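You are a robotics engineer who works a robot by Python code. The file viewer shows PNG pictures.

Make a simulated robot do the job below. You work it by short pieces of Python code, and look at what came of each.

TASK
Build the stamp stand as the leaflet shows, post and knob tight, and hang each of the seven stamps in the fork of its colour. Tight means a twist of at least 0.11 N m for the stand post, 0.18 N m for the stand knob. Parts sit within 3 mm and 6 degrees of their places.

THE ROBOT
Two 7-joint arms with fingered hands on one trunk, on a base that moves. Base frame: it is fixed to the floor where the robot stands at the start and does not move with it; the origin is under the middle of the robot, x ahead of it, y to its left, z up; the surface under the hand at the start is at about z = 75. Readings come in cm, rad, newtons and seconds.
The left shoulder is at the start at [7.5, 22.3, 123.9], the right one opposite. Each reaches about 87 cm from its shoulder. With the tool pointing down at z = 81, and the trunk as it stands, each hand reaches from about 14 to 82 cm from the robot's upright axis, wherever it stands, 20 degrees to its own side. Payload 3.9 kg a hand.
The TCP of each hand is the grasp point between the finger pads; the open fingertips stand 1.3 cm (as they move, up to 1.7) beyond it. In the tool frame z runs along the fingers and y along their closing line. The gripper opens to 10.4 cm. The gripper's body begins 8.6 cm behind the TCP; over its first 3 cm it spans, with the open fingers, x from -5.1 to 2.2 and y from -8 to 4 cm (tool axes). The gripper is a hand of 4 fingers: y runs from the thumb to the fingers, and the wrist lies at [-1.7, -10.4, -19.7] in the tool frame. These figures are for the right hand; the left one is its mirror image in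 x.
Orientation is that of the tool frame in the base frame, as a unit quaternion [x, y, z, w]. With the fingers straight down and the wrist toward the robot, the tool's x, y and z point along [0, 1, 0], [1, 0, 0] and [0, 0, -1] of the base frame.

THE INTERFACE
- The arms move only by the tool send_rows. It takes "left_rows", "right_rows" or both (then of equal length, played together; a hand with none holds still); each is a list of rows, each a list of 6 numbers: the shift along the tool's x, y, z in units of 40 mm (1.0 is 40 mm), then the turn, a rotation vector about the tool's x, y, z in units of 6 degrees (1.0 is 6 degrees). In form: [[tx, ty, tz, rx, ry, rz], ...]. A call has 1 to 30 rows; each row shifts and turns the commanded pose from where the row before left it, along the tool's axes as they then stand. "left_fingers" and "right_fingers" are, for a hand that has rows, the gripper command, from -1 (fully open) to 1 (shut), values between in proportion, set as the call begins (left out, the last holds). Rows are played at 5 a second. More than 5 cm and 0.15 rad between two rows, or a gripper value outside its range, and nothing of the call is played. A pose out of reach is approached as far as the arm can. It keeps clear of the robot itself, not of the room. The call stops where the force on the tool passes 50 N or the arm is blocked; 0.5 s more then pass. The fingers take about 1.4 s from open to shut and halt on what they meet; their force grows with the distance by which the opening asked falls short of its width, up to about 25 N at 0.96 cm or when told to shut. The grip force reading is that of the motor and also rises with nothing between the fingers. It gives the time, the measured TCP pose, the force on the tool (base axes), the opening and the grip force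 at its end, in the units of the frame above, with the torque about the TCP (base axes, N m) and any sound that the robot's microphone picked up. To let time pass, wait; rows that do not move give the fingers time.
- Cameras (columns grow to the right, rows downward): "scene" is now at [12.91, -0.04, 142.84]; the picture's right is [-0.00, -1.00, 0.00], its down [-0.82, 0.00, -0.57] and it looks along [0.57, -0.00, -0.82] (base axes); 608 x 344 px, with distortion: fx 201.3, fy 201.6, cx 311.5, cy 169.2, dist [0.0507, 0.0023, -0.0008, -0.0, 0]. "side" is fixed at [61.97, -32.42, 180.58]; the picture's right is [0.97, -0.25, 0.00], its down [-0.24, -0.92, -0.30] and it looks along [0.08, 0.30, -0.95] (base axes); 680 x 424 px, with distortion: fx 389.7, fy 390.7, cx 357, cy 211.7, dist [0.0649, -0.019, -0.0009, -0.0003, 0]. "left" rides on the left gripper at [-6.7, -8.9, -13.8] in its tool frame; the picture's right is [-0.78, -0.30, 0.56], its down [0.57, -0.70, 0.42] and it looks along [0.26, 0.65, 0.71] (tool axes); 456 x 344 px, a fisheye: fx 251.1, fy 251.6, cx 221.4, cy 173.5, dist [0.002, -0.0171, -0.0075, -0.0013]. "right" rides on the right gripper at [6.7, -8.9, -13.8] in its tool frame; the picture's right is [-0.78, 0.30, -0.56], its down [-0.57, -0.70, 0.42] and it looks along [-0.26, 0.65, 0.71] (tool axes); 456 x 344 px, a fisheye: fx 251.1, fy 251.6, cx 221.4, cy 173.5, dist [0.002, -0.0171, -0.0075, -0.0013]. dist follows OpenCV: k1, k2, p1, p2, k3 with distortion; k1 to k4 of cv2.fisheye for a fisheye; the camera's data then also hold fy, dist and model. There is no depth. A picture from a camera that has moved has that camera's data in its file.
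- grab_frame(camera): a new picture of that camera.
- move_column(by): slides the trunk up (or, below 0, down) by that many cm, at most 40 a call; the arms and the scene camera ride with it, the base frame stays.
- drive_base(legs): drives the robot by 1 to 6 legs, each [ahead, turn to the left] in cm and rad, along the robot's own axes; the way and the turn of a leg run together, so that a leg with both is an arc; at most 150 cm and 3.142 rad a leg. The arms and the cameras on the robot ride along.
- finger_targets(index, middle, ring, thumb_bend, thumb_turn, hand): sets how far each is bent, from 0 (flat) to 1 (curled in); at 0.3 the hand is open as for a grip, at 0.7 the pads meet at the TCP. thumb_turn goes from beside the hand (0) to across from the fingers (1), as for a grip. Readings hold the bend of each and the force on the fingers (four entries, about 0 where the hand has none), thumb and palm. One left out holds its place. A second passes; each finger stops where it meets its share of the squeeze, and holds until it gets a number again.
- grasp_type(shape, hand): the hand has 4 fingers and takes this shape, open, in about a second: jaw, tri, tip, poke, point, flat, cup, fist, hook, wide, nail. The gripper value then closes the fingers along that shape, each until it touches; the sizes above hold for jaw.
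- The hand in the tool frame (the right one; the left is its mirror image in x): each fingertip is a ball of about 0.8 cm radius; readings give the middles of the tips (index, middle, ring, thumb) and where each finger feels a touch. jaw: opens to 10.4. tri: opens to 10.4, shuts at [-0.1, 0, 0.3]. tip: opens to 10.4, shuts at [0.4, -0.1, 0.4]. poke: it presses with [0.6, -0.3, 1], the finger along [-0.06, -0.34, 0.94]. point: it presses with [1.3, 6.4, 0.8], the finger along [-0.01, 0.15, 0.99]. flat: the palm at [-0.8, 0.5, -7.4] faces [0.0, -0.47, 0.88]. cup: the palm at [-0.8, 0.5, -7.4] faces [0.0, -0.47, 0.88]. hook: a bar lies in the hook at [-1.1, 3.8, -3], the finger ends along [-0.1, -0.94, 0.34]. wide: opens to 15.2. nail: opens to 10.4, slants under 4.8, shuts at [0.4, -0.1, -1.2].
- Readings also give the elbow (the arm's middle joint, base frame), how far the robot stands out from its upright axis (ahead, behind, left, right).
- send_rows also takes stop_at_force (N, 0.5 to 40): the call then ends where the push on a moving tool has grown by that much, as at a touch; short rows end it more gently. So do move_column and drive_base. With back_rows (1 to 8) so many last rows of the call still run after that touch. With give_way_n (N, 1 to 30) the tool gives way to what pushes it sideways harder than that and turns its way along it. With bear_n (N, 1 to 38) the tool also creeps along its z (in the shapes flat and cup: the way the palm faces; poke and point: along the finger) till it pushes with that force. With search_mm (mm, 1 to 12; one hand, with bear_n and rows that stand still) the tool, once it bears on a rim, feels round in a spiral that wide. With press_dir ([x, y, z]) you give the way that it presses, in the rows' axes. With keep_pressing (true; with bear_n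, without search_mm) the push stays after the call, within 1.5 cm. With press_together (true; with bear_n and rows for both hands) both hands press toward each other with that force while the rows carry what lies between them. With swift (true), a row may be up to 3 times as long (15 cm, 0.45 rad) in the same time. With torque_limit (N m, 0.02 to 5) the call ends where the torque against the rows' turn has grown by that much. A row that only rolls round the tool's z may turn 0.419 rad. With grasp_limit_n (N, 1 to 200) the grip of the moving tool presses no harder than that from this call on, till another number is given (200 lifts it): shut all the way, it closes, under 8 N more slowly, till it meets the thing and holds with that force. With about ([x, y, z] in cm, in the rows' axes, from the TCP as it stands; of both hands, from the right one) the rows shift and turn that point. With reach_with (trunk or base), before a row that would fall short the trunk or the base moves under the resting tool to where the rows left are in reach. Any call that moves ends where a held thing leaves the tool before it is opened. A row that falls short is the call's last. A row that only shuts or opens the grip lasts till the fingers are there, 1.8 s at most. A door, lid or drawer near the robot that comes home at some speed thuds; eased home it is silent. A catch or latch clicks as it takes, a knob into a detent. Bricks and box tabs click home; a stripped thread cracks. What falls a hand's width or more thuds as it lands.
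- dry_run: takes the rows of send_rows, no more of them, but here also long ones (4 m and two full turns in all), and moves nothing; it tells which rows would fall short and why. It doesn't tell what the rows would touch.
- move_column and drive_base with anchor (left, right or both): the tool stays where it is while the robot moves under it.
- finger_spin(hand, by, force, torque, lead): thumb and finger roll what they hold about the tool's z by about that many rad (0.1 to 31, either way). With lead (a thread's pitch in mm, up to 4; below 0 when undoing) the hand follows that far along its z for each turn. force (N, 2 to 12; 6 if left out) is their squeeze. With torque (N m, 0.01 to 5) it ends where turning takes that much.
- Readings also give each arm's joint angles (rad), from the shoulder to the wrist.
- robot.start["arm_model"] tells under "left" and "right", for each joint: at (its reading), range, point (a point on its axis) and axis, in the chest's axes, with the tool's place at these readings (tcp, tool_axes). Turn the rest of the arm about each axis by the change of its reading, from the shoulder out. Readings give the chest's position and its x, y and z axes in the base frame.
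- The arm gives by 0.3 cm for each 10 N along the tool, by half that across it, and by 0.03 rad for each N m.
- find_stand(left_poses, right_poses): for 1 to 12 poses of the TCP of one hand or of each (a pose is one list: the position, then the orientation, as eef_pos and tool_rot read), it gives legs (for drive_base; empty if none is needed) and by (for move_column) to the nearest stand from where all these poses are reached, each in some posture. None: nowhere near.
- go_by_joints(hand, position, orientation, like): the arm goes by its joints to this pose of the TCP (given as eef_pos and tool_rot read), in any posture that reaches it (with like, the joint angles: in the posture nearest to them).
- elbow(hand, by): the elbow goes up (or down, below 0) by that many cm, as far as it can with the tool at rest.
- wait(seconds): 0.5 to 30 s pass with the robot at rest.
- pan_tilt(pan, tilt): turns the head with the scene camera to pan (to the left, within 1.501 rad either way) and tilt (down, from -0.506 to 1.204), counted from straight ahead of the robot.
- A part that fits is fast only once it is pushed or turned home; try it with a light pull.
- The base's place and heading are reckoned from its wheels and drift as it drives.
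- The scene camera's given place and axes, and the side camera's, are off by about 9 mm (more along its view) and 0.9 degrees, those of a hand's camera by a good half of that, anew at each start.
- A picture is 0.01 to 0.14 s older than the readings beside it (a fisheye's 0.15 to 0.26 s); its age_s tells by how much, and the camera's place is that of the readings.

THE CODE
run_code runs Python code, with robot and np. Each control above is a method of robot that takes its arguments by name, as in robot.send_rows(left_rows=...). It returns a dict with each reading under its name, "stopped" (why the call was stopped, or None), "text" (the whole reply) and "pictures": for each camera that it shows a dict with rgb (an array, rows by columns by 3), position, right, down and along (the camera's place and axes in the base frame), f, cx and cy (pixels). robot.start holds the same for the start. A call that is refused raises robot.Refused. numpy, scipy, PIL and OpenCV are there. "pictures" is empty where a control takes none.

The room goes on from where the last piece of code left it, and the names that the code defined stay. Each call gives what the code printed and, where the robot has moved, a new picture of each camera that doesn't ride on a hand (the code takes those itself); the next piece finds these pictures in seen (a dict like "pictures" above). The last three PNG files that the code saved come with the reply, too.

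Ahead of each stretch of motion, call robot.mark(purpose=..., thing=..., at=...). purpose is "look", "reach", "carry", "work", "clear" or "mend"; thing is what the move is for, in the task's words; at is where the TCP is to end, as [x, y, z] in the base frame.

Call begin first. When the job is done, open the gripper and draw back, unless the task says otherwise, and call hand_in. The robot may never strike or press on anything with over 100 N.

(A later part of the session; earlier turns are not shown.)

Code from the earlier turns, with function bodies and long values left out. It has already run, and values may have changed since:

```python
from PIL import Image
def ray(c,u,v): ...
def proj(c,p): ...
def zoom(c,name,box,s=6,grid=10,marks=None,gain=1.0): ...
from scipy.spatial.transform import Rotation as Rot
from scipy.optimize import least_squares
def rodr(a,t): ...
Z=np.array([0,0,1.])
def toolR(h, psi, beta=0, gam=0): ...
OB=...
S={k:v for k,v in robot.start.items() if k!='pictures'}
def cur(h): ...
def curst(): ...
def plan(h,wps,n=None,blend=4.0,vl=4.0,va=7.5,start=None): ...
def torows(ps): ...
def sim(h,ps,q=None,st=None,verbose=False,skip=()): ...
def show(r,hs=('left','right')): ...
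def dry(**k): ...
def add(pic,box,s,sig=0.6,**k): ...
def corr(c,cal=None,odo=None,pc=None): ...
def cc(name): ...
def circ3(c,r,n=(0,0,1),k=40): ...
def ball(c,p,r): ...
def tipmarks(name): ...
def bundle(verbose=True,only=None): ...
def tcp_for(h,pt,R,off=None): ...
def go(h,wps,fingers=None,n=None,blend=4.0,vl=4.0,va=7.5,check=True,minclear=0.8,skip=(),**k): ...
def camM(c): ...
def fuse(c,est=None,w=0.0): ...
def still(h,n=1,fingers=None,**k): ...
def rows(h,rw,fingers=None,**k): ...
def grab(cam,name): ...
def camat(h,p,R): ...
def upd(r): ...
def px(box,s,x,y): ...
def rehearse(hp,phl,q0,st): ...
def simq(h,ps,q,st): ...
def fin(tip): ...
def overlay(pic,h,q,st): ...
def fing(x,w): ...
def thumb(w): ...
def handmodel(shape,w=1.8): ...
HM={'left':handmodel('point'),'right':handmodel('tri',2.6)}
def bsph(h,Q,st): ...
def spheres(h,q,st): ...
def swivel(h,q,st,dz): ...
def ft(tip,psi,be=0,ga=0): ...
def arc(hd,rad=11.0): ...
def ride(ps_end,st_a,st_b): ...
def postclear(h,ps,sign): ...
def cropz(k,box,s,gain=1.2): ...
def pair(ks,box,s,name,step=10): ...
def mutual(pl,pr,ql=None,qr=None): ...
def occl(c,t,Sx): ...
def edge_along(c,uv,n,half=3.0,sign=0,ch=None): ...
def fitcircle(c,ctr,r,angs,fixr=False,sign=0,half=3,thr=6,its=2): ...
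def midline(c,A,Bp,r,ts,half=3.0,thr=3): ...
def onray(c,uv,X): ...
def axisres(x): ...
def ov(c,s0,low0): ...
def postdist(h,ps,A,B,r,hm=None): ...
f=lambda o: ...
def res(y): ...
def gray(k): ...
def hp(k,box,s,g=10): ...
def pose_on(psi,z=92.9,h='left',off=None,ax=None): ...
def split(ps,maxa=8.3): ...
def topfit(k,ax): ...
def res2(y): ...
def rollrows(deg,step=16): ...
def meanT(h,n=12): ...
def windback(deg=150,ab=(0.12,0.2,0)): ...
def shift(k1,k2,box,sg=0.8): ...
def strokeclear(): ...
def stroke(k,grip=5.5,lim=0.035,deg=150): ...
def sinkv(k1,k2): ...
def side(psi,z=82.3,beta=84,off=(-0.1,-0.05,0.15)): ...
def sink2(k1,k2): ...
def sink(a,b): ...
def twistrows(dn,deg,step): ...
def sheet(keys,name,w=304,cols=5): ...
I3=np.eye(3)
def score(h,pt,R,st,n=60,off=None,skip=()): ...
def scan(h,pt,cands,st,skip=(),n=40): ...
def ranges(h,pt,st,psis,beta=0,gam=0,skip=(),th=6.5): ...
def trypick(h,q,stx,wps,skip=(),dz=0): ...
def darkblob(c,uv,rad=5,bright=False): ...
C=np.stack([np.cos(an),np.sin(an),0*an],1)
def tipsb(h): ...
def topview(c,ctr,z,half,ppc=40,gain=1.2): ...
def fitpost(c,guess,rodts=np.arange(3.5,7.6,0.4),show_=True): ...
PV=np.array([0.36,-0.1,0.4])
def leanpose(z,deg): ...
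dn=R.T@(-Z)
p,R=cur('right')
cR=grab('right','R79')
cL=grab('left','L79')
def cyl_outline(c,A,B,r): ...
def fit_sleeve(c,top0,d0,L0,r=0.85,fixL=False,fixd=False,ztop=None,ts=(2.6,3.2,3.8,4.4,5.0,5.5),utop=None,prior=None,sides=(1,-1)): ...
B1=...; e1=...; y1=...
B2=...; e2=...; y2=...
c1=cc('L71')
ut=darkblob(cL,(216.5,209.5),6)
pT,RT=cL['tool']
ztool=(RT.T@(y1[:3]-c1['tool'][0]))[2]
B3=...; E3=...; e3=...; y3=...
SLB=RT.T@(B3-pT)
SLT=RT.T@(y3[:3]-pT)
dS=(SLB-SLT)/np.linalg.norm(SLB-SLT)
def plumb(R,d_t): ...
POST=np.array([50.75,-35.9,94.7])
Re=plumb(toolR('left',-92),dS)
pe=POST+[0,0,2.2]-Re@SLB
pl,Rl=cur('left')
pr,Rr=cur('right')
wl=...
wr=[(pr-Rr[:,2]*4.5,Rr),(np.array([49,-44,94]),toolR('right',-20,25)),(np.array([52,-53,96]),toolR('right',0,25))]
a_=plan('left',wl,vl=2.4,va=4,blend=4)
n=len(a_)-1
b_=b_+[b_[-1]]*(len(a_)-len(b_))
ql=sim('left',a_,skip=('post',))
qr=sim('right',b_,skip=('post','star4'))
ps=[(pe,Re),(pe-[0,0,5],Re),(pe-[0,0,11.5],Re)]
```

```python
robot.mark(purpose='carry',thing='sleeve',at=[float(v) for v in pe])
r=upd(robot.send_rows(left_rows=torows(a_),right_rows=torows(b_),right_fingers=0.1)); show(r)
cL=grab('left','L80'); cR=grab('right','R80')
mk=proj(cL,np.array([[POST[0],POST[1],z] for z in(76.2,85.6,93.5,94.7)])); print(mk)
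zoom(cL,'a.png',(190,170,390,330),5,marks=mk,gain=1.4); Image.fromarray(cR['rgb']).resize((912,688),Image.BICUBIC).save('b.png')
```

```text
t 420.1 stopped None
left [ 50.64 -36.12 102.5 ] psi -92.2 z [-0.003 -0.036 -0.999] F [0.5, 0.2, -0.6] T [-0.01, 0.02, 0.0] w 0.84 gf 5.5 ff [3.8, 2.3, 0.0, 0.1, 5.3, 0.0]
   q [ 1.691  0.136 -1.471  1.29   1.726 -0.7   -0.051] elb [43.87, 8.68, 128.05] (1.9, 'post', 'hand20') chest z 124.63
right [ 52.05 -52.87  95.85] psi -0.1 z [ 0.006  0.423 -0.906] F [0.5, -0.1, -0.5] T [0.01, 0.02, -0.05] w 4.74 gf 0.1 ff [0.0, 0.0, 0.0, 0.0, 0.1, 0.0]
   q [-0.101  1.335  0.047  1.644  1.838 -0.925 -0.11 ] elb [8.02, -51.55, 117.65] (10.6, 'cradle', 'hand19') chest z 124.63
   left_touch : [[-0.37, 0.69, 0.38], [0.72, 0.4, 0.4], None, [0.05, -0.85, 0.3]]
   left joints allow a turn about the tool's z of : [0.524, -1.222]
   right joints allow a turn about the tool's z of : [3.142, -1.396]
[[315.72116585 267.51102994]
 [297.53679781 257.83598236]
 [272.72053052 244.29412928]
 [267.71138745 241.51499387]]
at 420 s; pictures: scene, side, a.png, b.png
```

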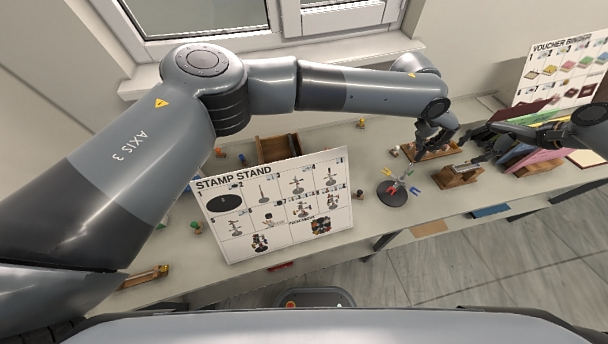

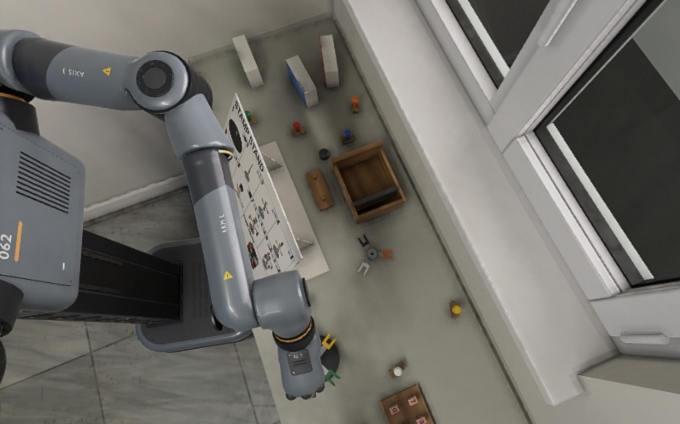

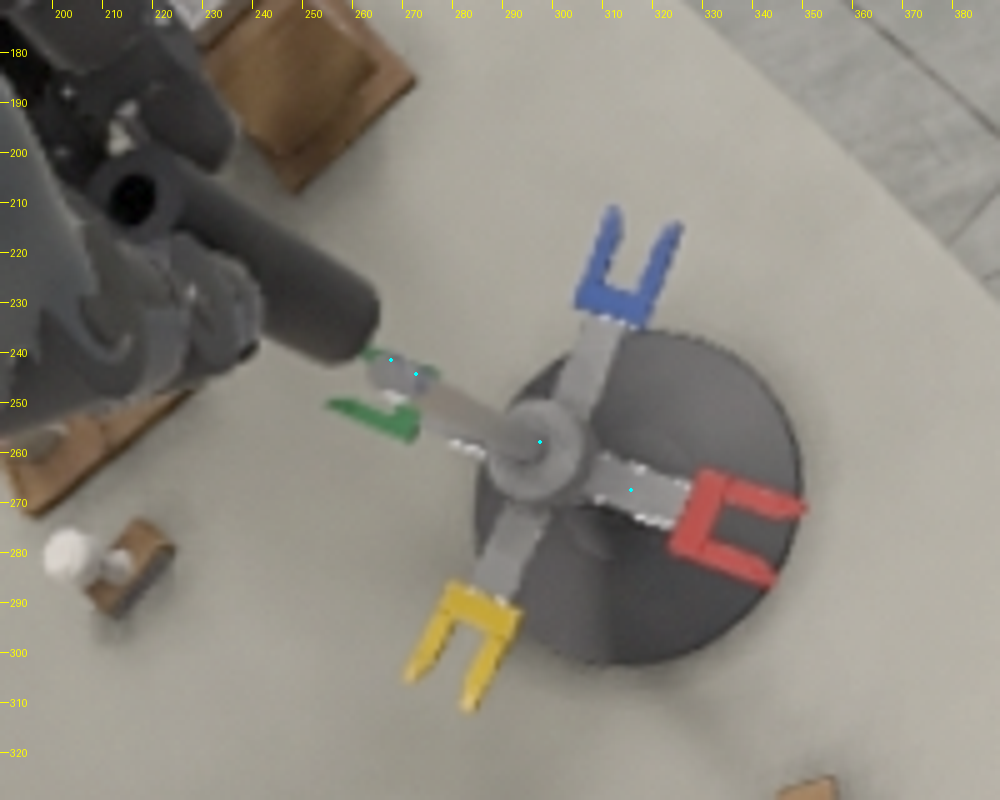

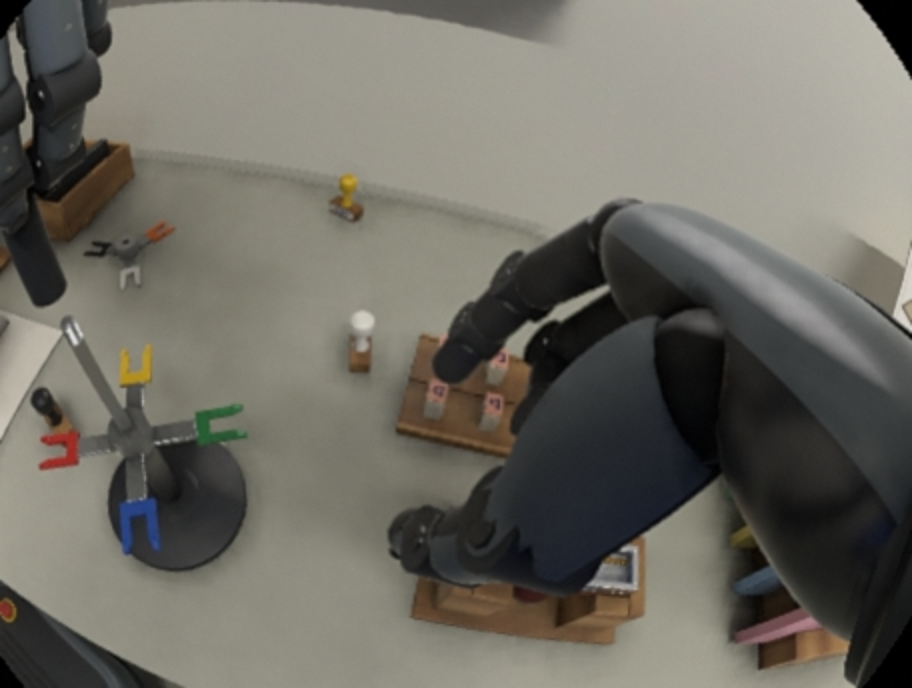

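```python
def latoff(c,A,B,r,ts,zq,tol=0.12):
    # sideways place (cm, along n) of a seen cylinder's axis at height zq, relative to the guessed axis A-B
    m,E=midline(c,A,B,r,ts,half=3.5); m=m[np.abs(m[:,3]-np.median(m[:,3]))<tol]; d_=(B-A)/np.linalg.norm(B-A); zz=[];oo=[]
    v=A-c['position']; n=np.cross(Z,v); n/=np.linalg.norm(n)
    for mm_ in m:
        X=A+mm_[4]*d_; t=(X-c['position'])@mm_[:3]; Y=c['position']+t*mm_[:3]; zz.append(X[2]); oo.append((Y-X)@n)
    k_=np.polyfit(zz,oo,1); return np.polyval(k_,zq),k_[0],n,np.median(m[:,3]),len(m),np.mean(oo),E
pT,RT=cL['tool']; ut=darkblob(cL,(216.5,209.5),6)
y3,B3,E3,e3=fit_sleeve(cL,pT+RT@SLT,RT@dS,6.27,r=0.85,fixL=True,utop=ut,ts=(2.0,2.6,3.2,3.8,4.4,5.0,5.5),prior=lambda z:[((RT.T@(z[:3]-pT))[2]+0.66)*30]); print('sleeve',y3.round(3),'bottom',B3.round(2),RT.T@(B3-pT))
xp,E,e=fitcircle(cL,np.r_[POST[:2],75.5],5.67,np.arange(0,360,5),half=4,thr=10,its=3); print('plate L',xp,e)
xr,E,e=fitcircle(cR,np.r_[POST[:2],75.5],5.67,np.arange(0,360,5),half=4,thr=10,its=3); print('plate R',xr,e)
for nm,c_,x_ in(('L',cL,xp),('R',cR,xr)):
    A=np.r_[x_[:2],86.]; B=np.r_[x_[:2],94]
    o1=latoff(c_,A,B,0.4,np.arange(1.5,7.1,0.4),94.7); o2=latoff(c_,np.r_[x_[:2],97],np.r_[x_[:2],103],0.85,np.arange(0.3,2.4 if nm=='R' else 1.5,0.3),97)
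    print(nm,'rod',round(o1[0],3),round(o1[1],3),round(o1[5],3),o1[3:5],'sleeve',round(o2[0],3),round(o2[1],3),round(o2[5],3),o2[3:5],'n',o1[2].round(2))
zoom(cR,'a.png',(0,90,90,230),7,marks=np.vstack([o1[6],o2[6]]),gain=1.4)
```

```text
sleeve [ 5.07300e+01 -3.61230e+01  1.03117e+02 -1.00000e-03 -6.00000e-03
  6.27000e+00  8.64000e-01] bottom [ 50.72 -36.16  96.85] [-1.00844393e-03 -2.23070733e-01  5.60701713e+00]
plate L [ 50.89535585 -35.83507066   5.67436252] 0.020292693744299317
plate R [ 50.83453991 -35.80180736   5.648099  ] 0.028554457824233825
Traceback (most recent call last):
  File "code154", line 14, in <module>
    o1=latoff(c_,A,B,0.4,np.arange(1.5,7.1,0.4),94.7); o2=latoff(c_,np.r_[x_[:2],97],np.r_[x_[:2],103],0.85,np.arange(0.3,2.4 if nm=='R' else 1.5,0.3),97)
                                                          ~~~~~~^^^^^^^^^^^^^^^^^^^^^^^^^^^^^^^^^^^^^^^^^^^^^^^^^^^^^^^^^^^^^^^^^^^^^^^^^^^^^^^^^^^^^^^^^^
  File "code154", line 3, in latoff
    m,E=midline(c,A,B,r,ts,half=3.5); m=m[np.abs(m[:,3]-np.median(m[:,3]))<tol]; d_=(B-A)/np.linalg.norm(B-A); zz=[];oo=[]
                                                 ~^^^^^
IndexError: too many indices for array: array is 1-dimensional, but 2 were indexed
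at 420 s; pictures: none, as the robot has not moved
```

```python
o1=latoff(cL,np.r_[xp[:2],86.],np.r_[xp[:2],94],0.4,np.arange(1.5,7.1,0.4),94.7); print('L rod',o1[:6])
dL=B3[:2]-xp[:2]; print('sleeve bottom - post (left cam)',dL)
o1=latoff(cR,np.r_[xr[:2],86.],np.r_[xr[:2],94],0.4,np.arange(1.5,7.1,0.4),94.7); print('R rod',o1[:6])
g_=xr[:2]+dL
o2=latoff(cR,np.r_[g_,97],np.r_[g_,103],0.85,np.arange(0.3,2.6,0.3),97); print('R sleeve',o2[:6])
zoom(cR,'a.png',(0,90,90,230),7,marks=np.vstack([o1[6],o2[6],proj(cR,np.r_[g_,96.85]+0.85*C),proj(cR,np.r_[xr[:2],94.6]+0.35*C[::2])]),gain=1.4)
```

```text
L rod (np.float64(0.0430821618210393), np.float64(-0.029152092750751285), array([ 0.85387207,  0.52048293, -0.        ]), np.float64(0.9663693658337331), 8, np.float64(0.1728089745618845))
sleeve bottom - post (left cam) [-0.1722479  -0.32413443]
R rod (np.float64(0.07298540636699313), np.float64(0.004972215693147255), array([-0.91519704,  0.40300666,  0.        ]), np.float64(0.7634341593546234), 12, np.float64(0.05210210045577441))
R sleeve (np.float64(0.17433913415074742), np.float64(0.01372610620377507), array([-0.91580916,  0.40161371,  0.        ]), np.float64(1.7169337227763948), 8, np.float64(0.1928693775258443))
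at 420 s; pictures: a.png
```

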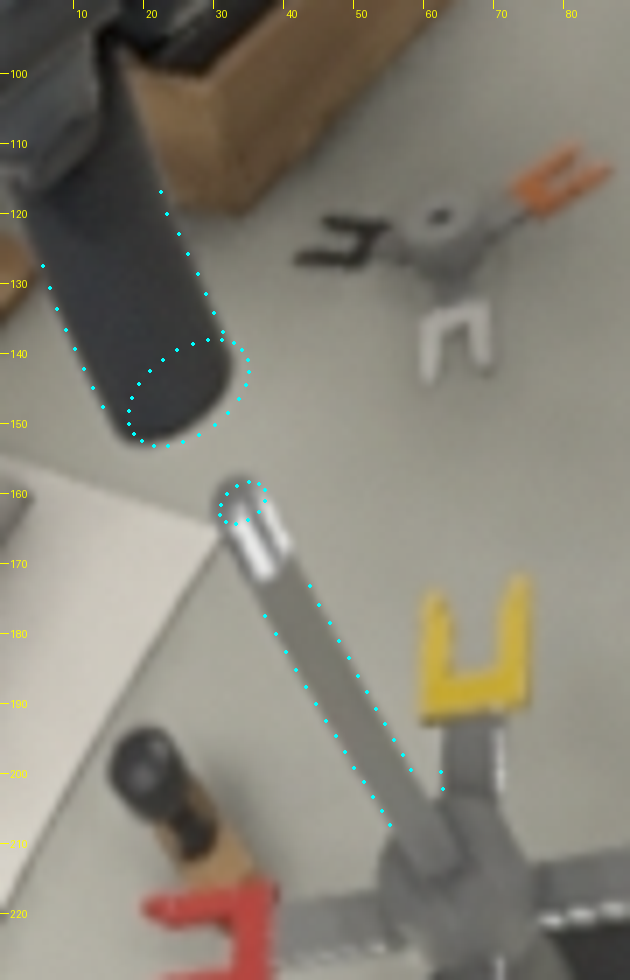

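```python
def moveb(h,dv,n=None,vl=1.0,**k):
    p,R=cur(h); dv=np.array(dv,float); n=max(1,int(np.ceil(np.linalg.norm(dv)/vl))) if n is None else n; t=R.T@dv/4/n
    return rows(h,[[t[0],t[1],t[2],0,0,0]]*n,**k)
r=moveb('left',[0.24,0.22,-1.7],n=3)
cL=grab('left','L81'); cR=grab('right','R81')
pT,RT=cL['tool']; B3=pT+RT@np.array([0,-0.22,5.6])
xp,E,e=fitcircle(cL,np.r_[xp[:2],75.5],5.67,np.arange(0,360,5),half=4,thr=10,its=3); print('plate L',xp,e,'d',B3-np.r_[xp[:2],94.7])
o1=latoff(cR,np.r_[xr[:2],86.],np.r_[xr[:2],94],0.4,np.arange(3,7.1,0.4),94.7); print('R rod',o1[:6])
o2=latoff(cR,np.r_[xr[:2],95.2],np.r_[xr[:2],101],0.85,np.arange(0.3,2.9,0.3),95.2); print('R sleeve',o2[:6])
zoom(cR,'a.png',(0,110,90,230),7,marks=np.vstack([o1[6],o2[6]]),gain=1.4)
zoom(cL,'b.png',(220,200,320,290),8,marks=np.vstack([proj(cL,np.r_[xp[:2],85.65]+1.3*C),proj(cL,B3+0.85*C),proj(cL,np.r_[xp[:2],94.7]+0.35*C[::3])]),gain=1.4)
```

```text
t 421.1 stopped None
left [ 50.91 -35.82 100.78] psi -92.2 z [-0.003 -0.036 -0.999] F [-0.7, 0.1, -0.3] T [-0.01, 0.01, 0.0] w 0.76 gf 5.4 ff [3.6, 2.4, 0.0, 0.1, 5.1, 0.0]
   q [ 1.662  0.127 -1.487  1.279  1.71  -0.682 -0.065] elb [43.83, 8.45, 127.27] (0.2, 'post', 'hand20') chest z 124.63
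   left_touch : [[-0.39, 0.69, 0.39], [0.75, 0.31, 0.34], None, [-0.05, -0.92, 0.34]]
   left joints allow a turn about the tool's z of : [0.524, -0.175]
   tips [[-0.79, 1.14, 0.36], [1.08, 0.65, 0.3], [3.05, -0.45, -6.46], [0.07, -1.62, 0.3]]
plate L [ 50.81755934 -35.73929821   5.62168134] 0.024619950847469596 d [ 0.12639872 -0.19050089  0.43108786]
R rod (np.float64(0.09159390099039832), np.float64(0.022139742444885112), array([-0.91530339,  0.40276508,  0.        ]), np.float64(0.6391035902982476), 10, np.float64(0.006134495153141914))
R sleeve (np.float64(-0.29063985432181383), np.float64(0.07781098120990378), array([-0.91530339,  0.40276508,  0.        ]), np.float64(1.7528096978570453), 9, np.float64(-0.1739233825069607))
at 421 s; pictures: scene, side, a.png, b.png
```

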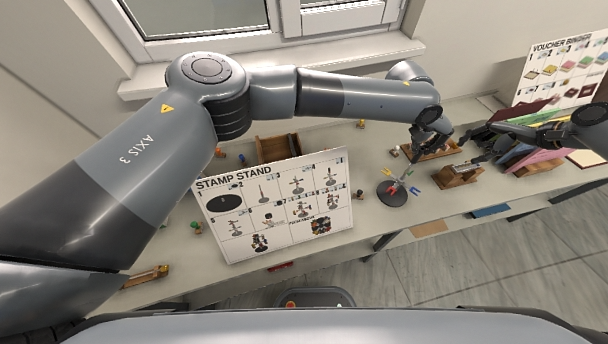

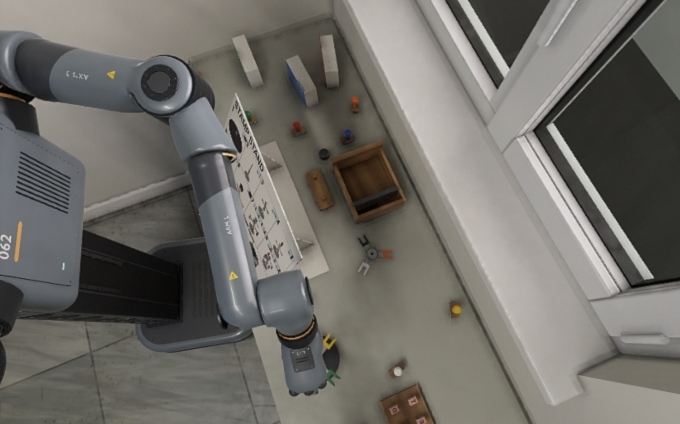

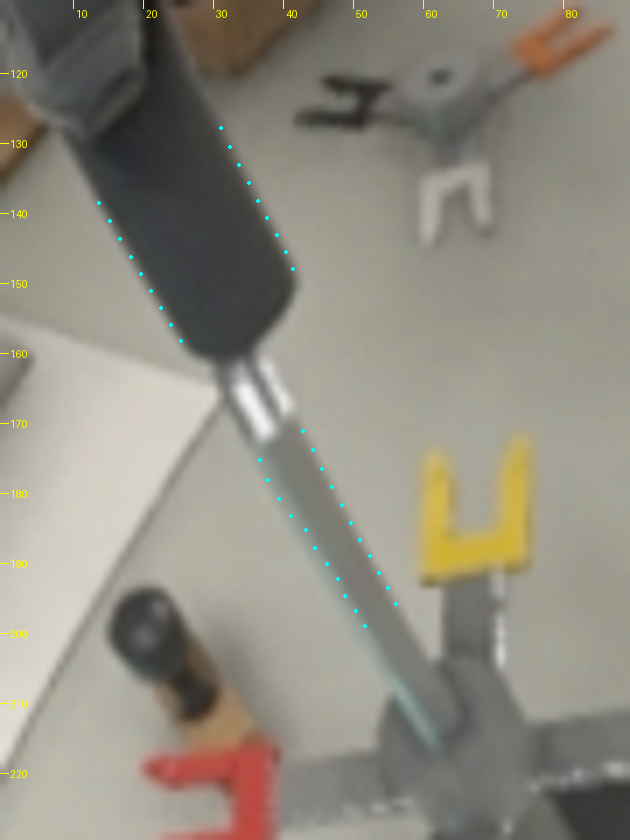

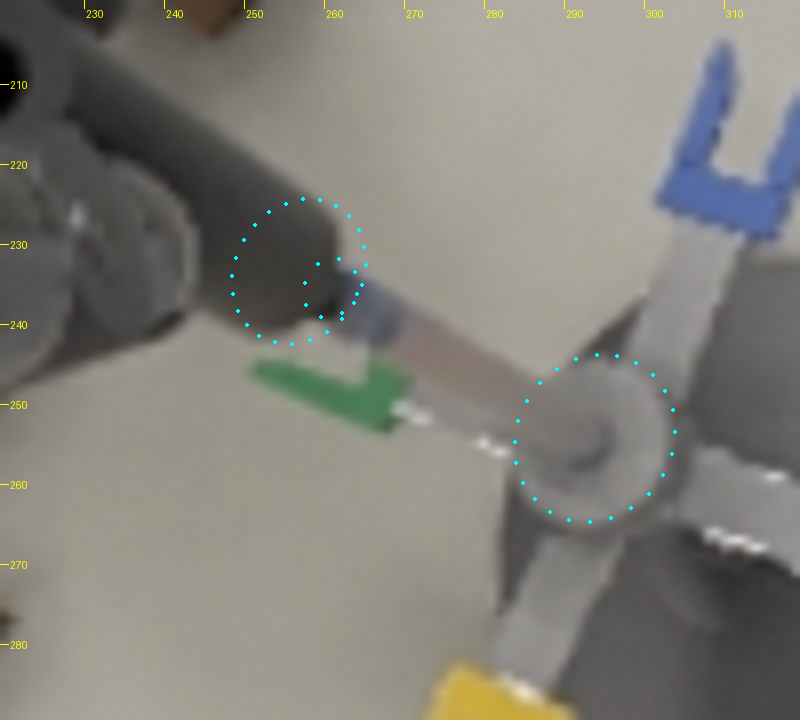

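```python
cL=grab('left','L82'); cR=grab('right','R82')
pair(['L80','L81','L82'],(195,185,285,260),6,'a.png'); pair(['R80','R81','R82'],(0,90,70,200),7,'b.png')
pT,RT=cL['tool']; ut=darkblob(cL,(216.5,209.5),6); print(ut)
y3,B3,E3,e3=fit_sleeve(cL,pT+RT@SLT,RT@dS,6.27,r=0.85,fixL=True,utop=ut,ts=(2.0,2.6,3.2,3.8,4.4,5.0,5.5),prior=lambda z:[((RT.T@(z[:3]-pT))[2]+0.66)*30]); print('sleeve',y3.round(3),'bottom',B3.round(2),RT.T@(y3[:3]-pT),RT.T@(B3-pT))
o2=latoff(cR,np.r_[xr[:2],95.2],np.r_[xr[:2],101],0.85,np.arange(0.3,2.9,0.3),95.2); print('R sleeve',o2[:6])
o1=latoff(cR,np.r_[xr[:2],86.],np.r_[xr[:2],94],0.4,np.arange(3,7.1,0.4),94.7); print('R rod',o1[:6])
```

```text
[217.53430451 209.69407895]
sleeve [ 5.08420e+01 -3.58250e+01  1.01391e+02  4.50000e-02 -5.00000e-02
  6.27000e+00  8.28000e-01] bottom [ 51.13 -36.14  95.14] [-0.10596246 -0.0957837  -0.65988207] [ 0.19011589 -0.01735139  5.6026865 ]
R sleeve (np.float64(-0.2926313044140141), np.float64(0.07926410855383621), array([-0.91530339,  0.40276508,  0.        ]), np.float64(1.7510593330731155), 9, np.float64(-0.17373514158326117))
R rod (np.float64(0.08115921229965228), np.float64(0.020238634021624794), array([-0.91530339,  0.40276508,  0.        ]), np.float64(0.6258149873762245), 9, np.float64(-2.019749819814204e-05))
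at 421 s; pictures: a.png, b.png
```

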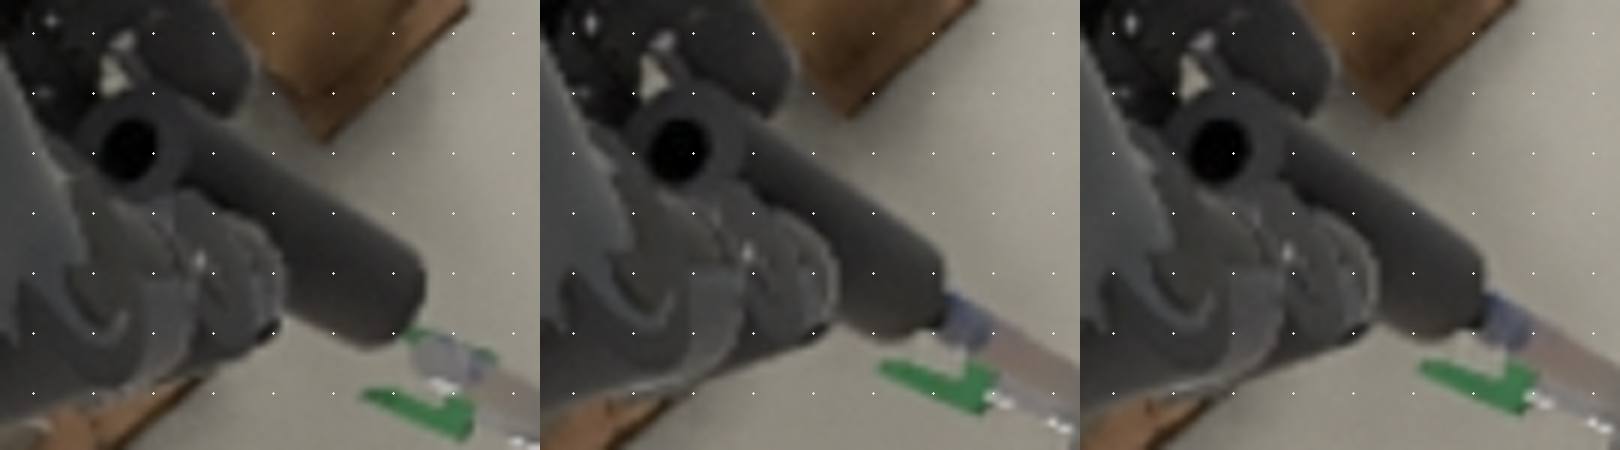

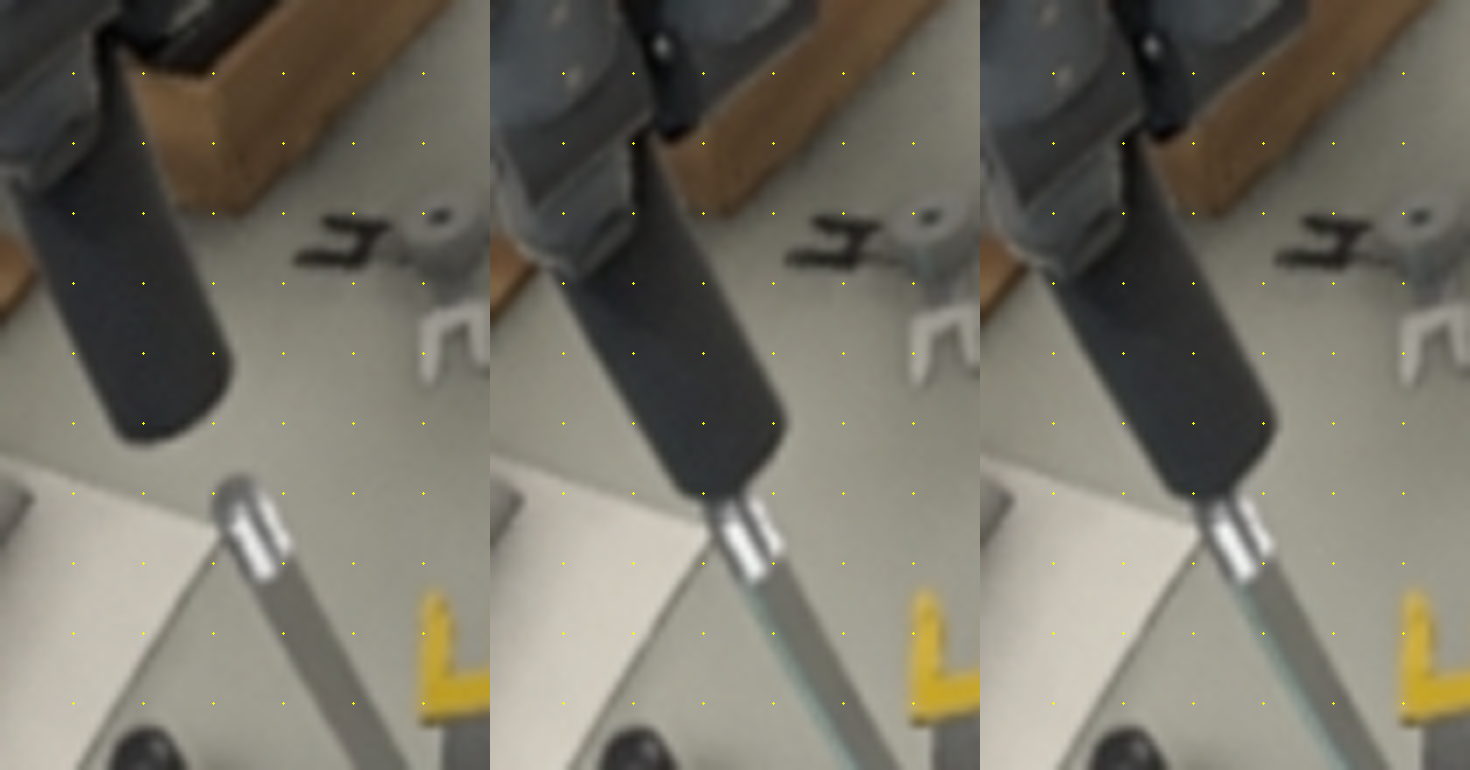

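```python
SLB=RT.T@(B3-pT); SLT=RT.T@(y3[:3]-pT); dS=(SLB-SLT)/np.linalg.norm(SLB-SLT)
p,R=cur('left'); Re=plumb(R,dS); b0=p+R@SLB; pe=b0+np.array([-0.24,0.30,0.1])-Re@SLB
r=go('left',[(pe,Re)],vl=0.4,va=1.6,skip=('post','star4'))
def sleevestate(k):
    global cL,cR,xp,y3,B3,SLB,SLT,dS
    cL=grab('left','L%d'%k); cR=grab('right','R%d'%k); pT,RT=cL['tool']; ut=darkblob(cL,(217,209.5),6)
    y3,B3,E3,e3=fit_sleeve(cL,pT+RT@SLT,RT@dS,6.27,r=0.85,fixL=True,utop=ut,ts=(2.0,2.6,3.2,3.8,4.4,5.0,5.5),prior=lambda z:[((RT.T@(z[:3]-pT))[2]+0.66)*30])
    SLB=RT.T@(B3-pT); SLT=RT.T@(y3[:3]-pT); dS=(SLB-SLT)/np.linalg.norm(SLB-SLT)
    xp,E,e=fitcircle(cL,np.r_[xp[:2],75.5],5.67,np.arange(0,360,5),half=4,thr=10,its=3,fixr=True); d_=B3-np.r_[xp[:2],94.7]
    print('slopes',y3[3:5].round(3),'bottom in tool',SLB.round(2),'offset',d_.round(2),'nL',round(d_[:2]@[0.854,0.52],2),'nR',round(d_[:2]@[-0.915,0.403],2))
    o2=latoff(cR,np.r_[xr[:2],B3[2]],np.r_[xr[:2],101],0.85,np.arange(0.3,2.9,0.3),B3[2]); print('R sleeve off',round(o2[0]-0.05,2),'slope',round(o2[1],3))
    zoom(cR,'a.png',(0,110,90,230),7,gain=1.4)
    zoom(cL,'b.png',(200,190,320,290),7,marks=np.vstack([proj(cL,np.r_[xp[:2],85.65]+1.3*C),E3]),gain=1.4)
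sleevestate(83)
```

```text
clear (13.3, 'trunk', 'upper')
t 422.5 stopped None
left [ 50.96 -35.61 100.96] psi -92.1 z [-0.046  0.015 -0.999] F [0.3, 0.1, -0.5] T [0.01, -0.01, 0.0] w 0.81 gf 5.7 ff [3.6, 2.4, 0.0, 0.0, 5.1, 0.1]
   q [ 1.658  0.086 -1.443  1.192  1.778 -0.782 -0.126] elb [43.14, 7.42, 126.44] (0.3, 'post', 'hand20') chest z 124.63
   left_touch : [[-0.45, 0.69, 0.39], [0.69, 0.26, 0.47], None, [-0.05, -0.95, 0.32]]
   left joints allow a turn about the tool's z of : [0.349, -1.047]
slopes [-0.002  0.007] bottom in tool [ 0.18 -0.03  5.6 ] offset [0.03 0.18 0.61] nL 0.12 nR 0.04
R sleeve off 0.06 slope 0.01
at 423 s; pictures: scene, side, a.png, b.png
```

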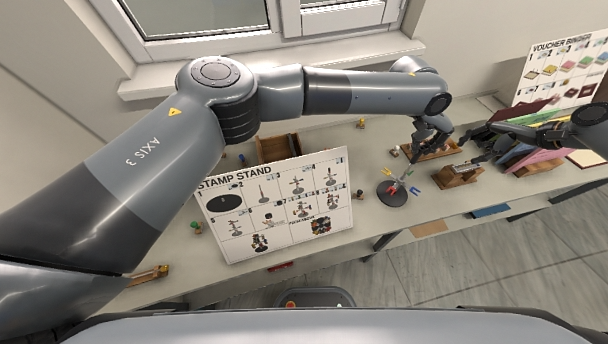

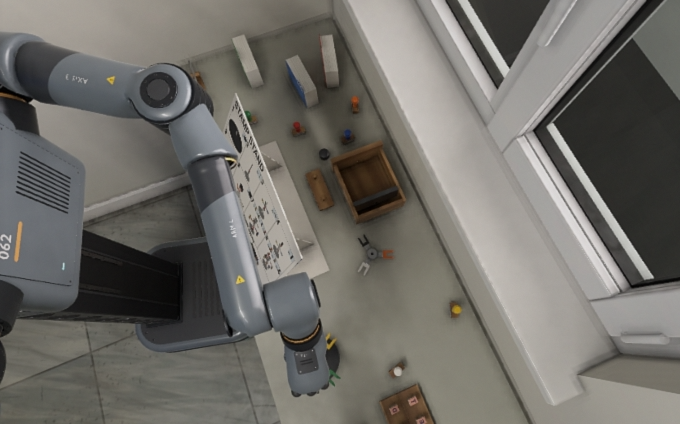

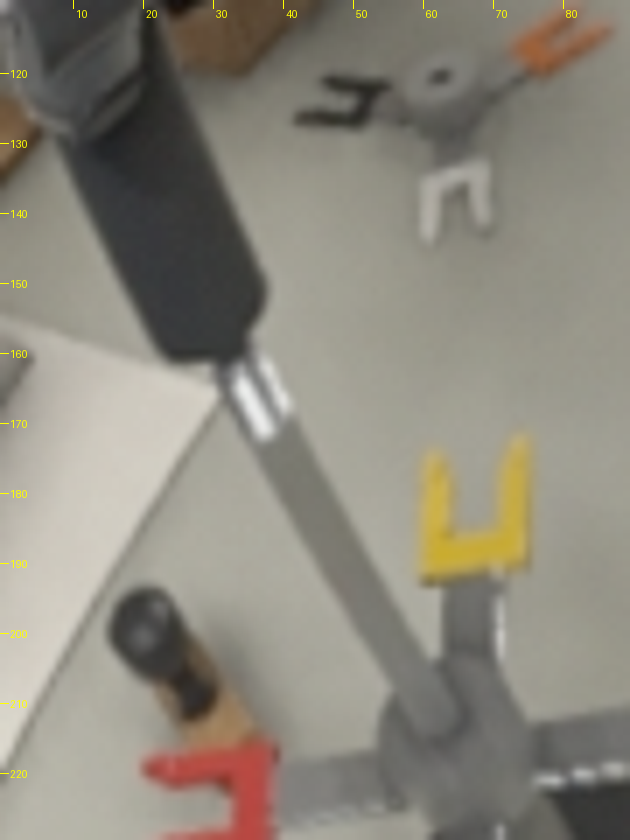

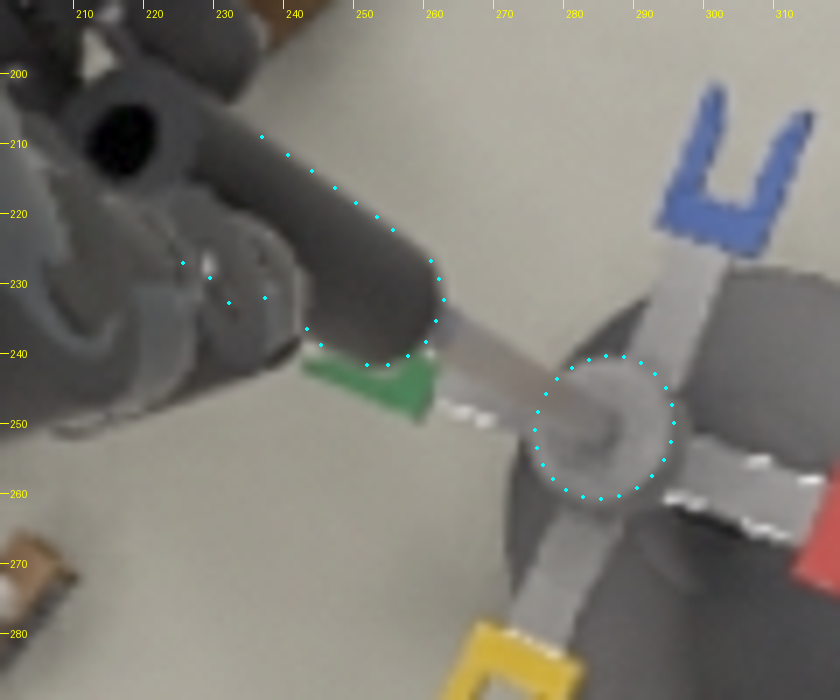

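```python
p,R=cur('left'); T=lambda v:[float(x_) for x_ in np.r_[R.T@np.array(v)/4,0,0,0]]
r=rows('left',[T([-0.02,-0.15,-0.1]),T([0,0,-0.25]),T([0,0,-0.25]),T([0,0,-0.3]),T([0,0,-0.3]),T([0,0,-0.3]),T([0,0,-0.3])],stop_at_force=4)
sleevestate(84)
```

```text
t 424.4 stopped None
left [ 51.01 -35.68  99.19] psi -92.0 z [-0.044  0.013 -0.999] F [-0.4, -0.3, 0.7] T [-0.02, 0.02, 0.02] w 0.91 gf 5.3 ff [4.1, 2.0, 0.0, 0.0, 5.1, 0.2]
   q [ 1.655  0.07  -1.478  1.176  1.794 -0.749 -0.138] elb [43.06, 7.38, 126.04] (-1.4, 'post', 'hand20') chest z 124.27
   left_touch : [[-0.36, 0.79, 0.36], [0.68, 0.44, 0.26], None, [-0.01, -0.87, 0.32]]
   left joints allow a turn about the tool's z of : [0.349, -1.047]
   tips [[-0.79, 1.14, 0.36], [1.1, 0.81, 0.33], [3.05, -0.45, -6.46], [0.07, -1.62, 0.3]]
slopes [-0.006  0.012] bottom in tool [ 0.2  -0.02  5.61] offset [ 0.02  0.12 -1.13] nL 0.08 nR 0.03
R sleeve off 0.04 slope -0.002
at 424 s; pictures: scene, side, a.png, b.png
```

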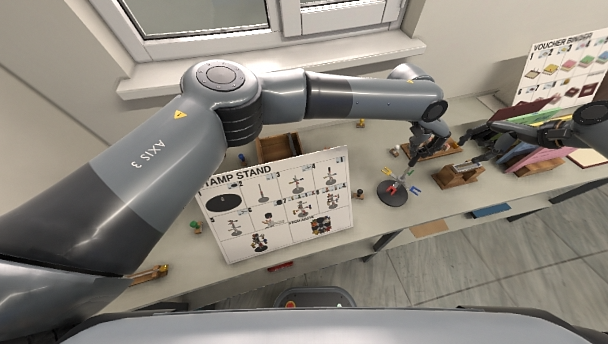

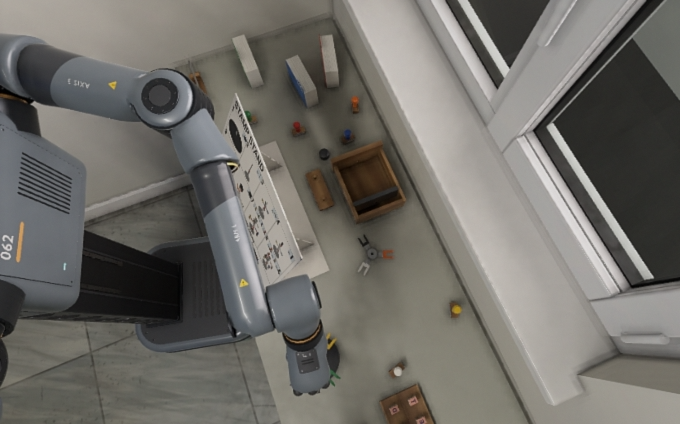

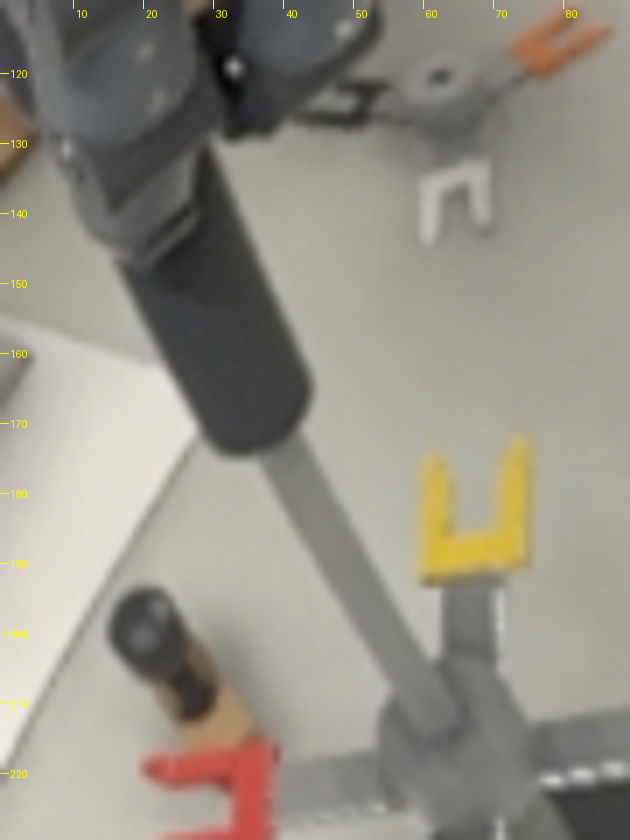

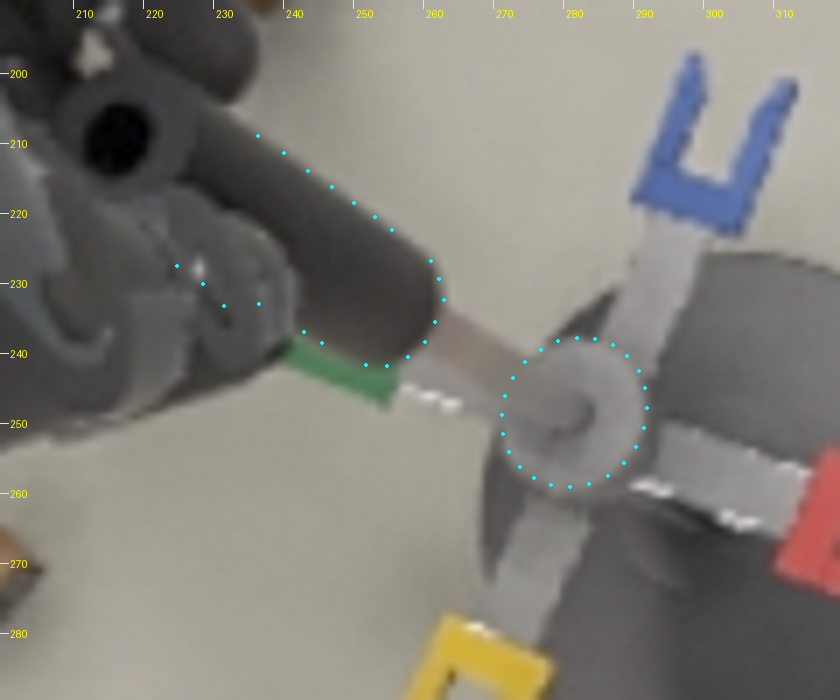

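```python
p,R=cur('left'); sim('left',[(p,R),(p-[0,0,4],R),(p-[0,0,8],R)],skip=('post','star4'))
r=rows('left',[T([0,-0.05,-0.4])]+[T([0,0,-0.5])]*14,stop_at_force=6)
if not r['stopped']:
    p,R=cur('left'); r=still('left',8,bear_n=3.0,press_dir=[float(v) for v in R.T@(-Z)])
p,R=cur('left'); print('bottom',p+R@SLB)
cL=grab('left','L85'); cR=grab('right','R85')
zoom(cR,'a.png',(0,130,130,290),6,gain=1.4); zoom(cL,'b.png',(180,170,330,290),6,gain=1.4)
```

```text
left sim: rows 2 maxerr 0.01 worst (8.5, 'leaflet', 'wrist') at 1 end q [ 1.53 -0.02 -1.56  1.06  1.75 -0.66 -0.2 ] elb [ 42.   6. 122.] minmargin (0.38, 2)
t 425.6 stopped stopped in row 3 (left hand): the force on the tool changed by as much as was asked; the commanded pose now lies on the row's line, as far along as the tool got
left [ 51.03 -35.76  98.87] psi -92.1 z [-0.044  0.017 -0.999] F [0.3, 0.0, -0.8] T [-0.01, -0.05, 0.0] w 0.7 gf 7.4 ff [5.2, 3.4, 0.0, 0.0, 6.8, 0.0]
   q [ 1.646  0.061 -1.475  1.164  1.787 -0.75  -0.143] elb [43.12, 6.82, 125.96] (-1.4, 'post', 'hand20') chest z 124.27
   left_touch : [[-0.43, 0.7, 0.37], [0.78, 0.42, 0.37], None, [-0.01, -0.92, 0.34]]
   left joints allow a turn about the tool's z of : [0.349, -1.047]
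   stopped in row 3 (left hand) : the force on the tool changed by as much as was asked; the commanded pose now lies on the row's line, as far along as the tool got
   tips [[-0.77, 1.04, 0.39], [1.11, 0.79, 0.39], [3.03, -0.4, -6.45], [0.01, -1.54, 0.34]]
bottom [ 50.98788078 -35.64998736  93.26209966]
at 426 s; pictures: scene, side, a.png, b.png
```

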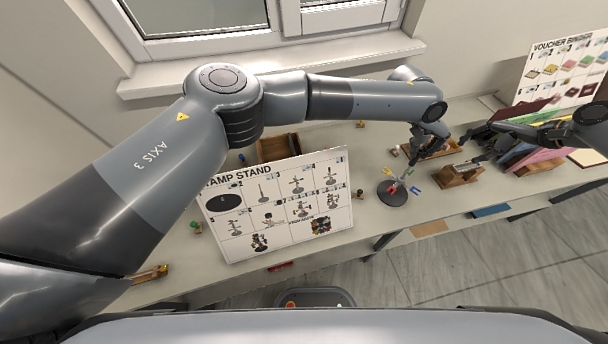

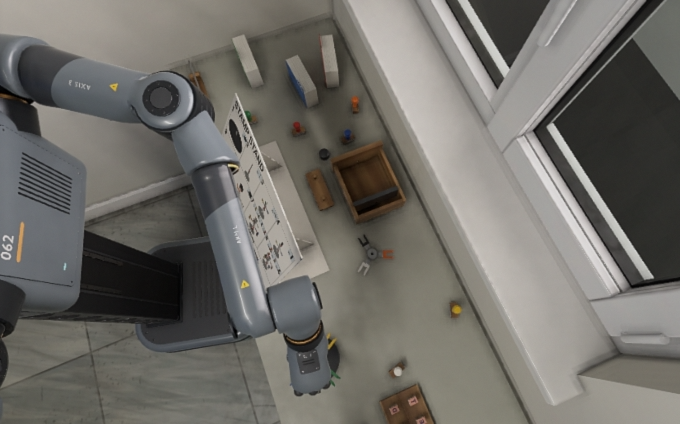

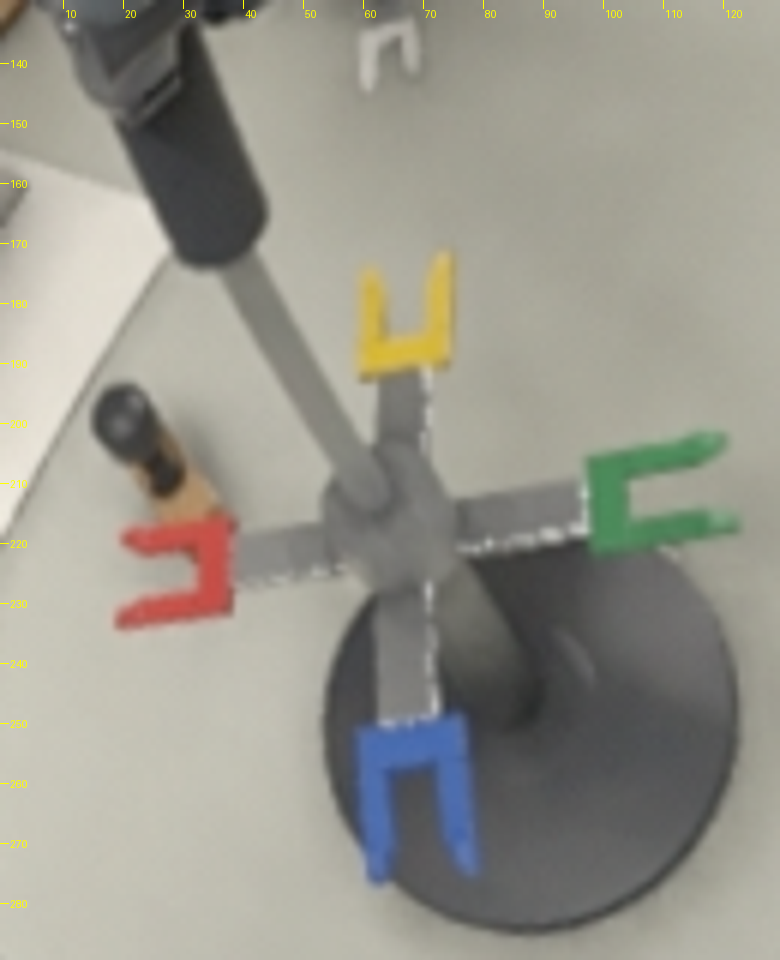

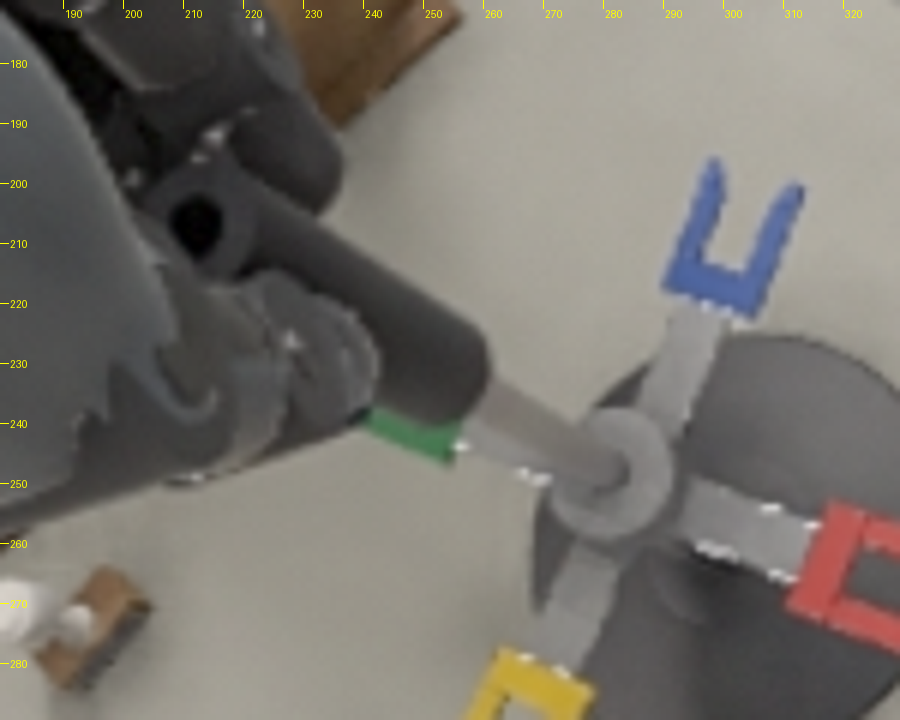

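```python
pT,RT=cL['tool']; ut=darkblob(cL,(212,207),6); print(ut)
o_,d_=ray(cL,*ut); o_=RT.T@(o_-pT); d_=RT.T@d_
for z in(-1.0,-1.1,-1.2,-1.3): print((o_+d_*(z-o_[2])/d_[2]).round(2))
for zt in(-1.1,-1.25):
    y3,B3,E3,e3=fit_sleeve(cL,pT+RT@(SLT+[0,0,-0.5]),RT@dS,6.27,r=0.85,fixL=True,utop=ut,ts=(2.6,3.2,3.8,4.4,5.0,5.5),prior=lambda z:[((RT.T@(z[:3]-pT))[2]-zt)*30])
    xp,E,e=fitcircle(cL,np.r_[xp[:2],75.5],5.67,np.arange(0,360,5),half=4,thr=10,its=3,fixr=True); d_=B3-np.r_[xp[:2],0]
    print('slopes',y3[3:5].round(3),'offset',d_.round(2),'nL',round(d_[:2]@[0.854,0.52],2),'nR',round(d_[:2]@[-0.915,0.403],2))
o2=latoff(cR,np.r_[xr[:2],93.6],np.r_[xr[:2],101],0.85,np.arange(0.3,3.2,0.3),93.6); print('R sleeve',o2[:6])
o1=latoff(cR,np.r_[xr[:2],86.],np.r_[xr[:2],94],0.4,np.arange(2.6,6.5,0.4),93.4); print('R rod',o1[:6])
o3=latoff(cL,np.r_[xp[:2],86.],np.r_[xp[:2],94],0.4,np.arange(3.5,5.6,0.3),93.4); print('L rod',o3[:6])
```

```text
[212.37453437 207.21943786]
[ 0.04  0.09 -1.  ]
[-0.01  0.01 -1.1 ]
[-0.06 -0.06 -1.2 ]
[-0.1  -0.14 -1.3 ]
slopes [-0.023  0.028] offset [7.000e-02 6.000e-02 9.368e+01] nL 0.09 nR -0.04
slopes [-0.019  0.022] offset [3.000e-02 1.300e-01 9.383e+01] nL 0.1 nR 0.02
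R sleeve (np.float64(0.11459578297018203), np.float64(-0.03124992775543932), array([-0.91470284,  0.40412709,  0.        ]), np.float64(1.7206706090495656), 10, np.float64(0.06303340217370691))
R rod (np.float64(0.13661098796875454), np.float64(0.004546727728904337), array([-0.91470284,  0.40412709,  0.        ]), np.float64(0.7602710975582616), 10, np.float64(0.12297080478204137))
L rod (np.float64(0.0701033323436826), np.float64(0.012491417395958061), array([ 0.87978026,  0.47538058, -0.        ]), np.float64(0.7507121280750384), 6, np.float64(0.03450279276520158))
at 426 s; pictures: none, as the robot has not moved
```

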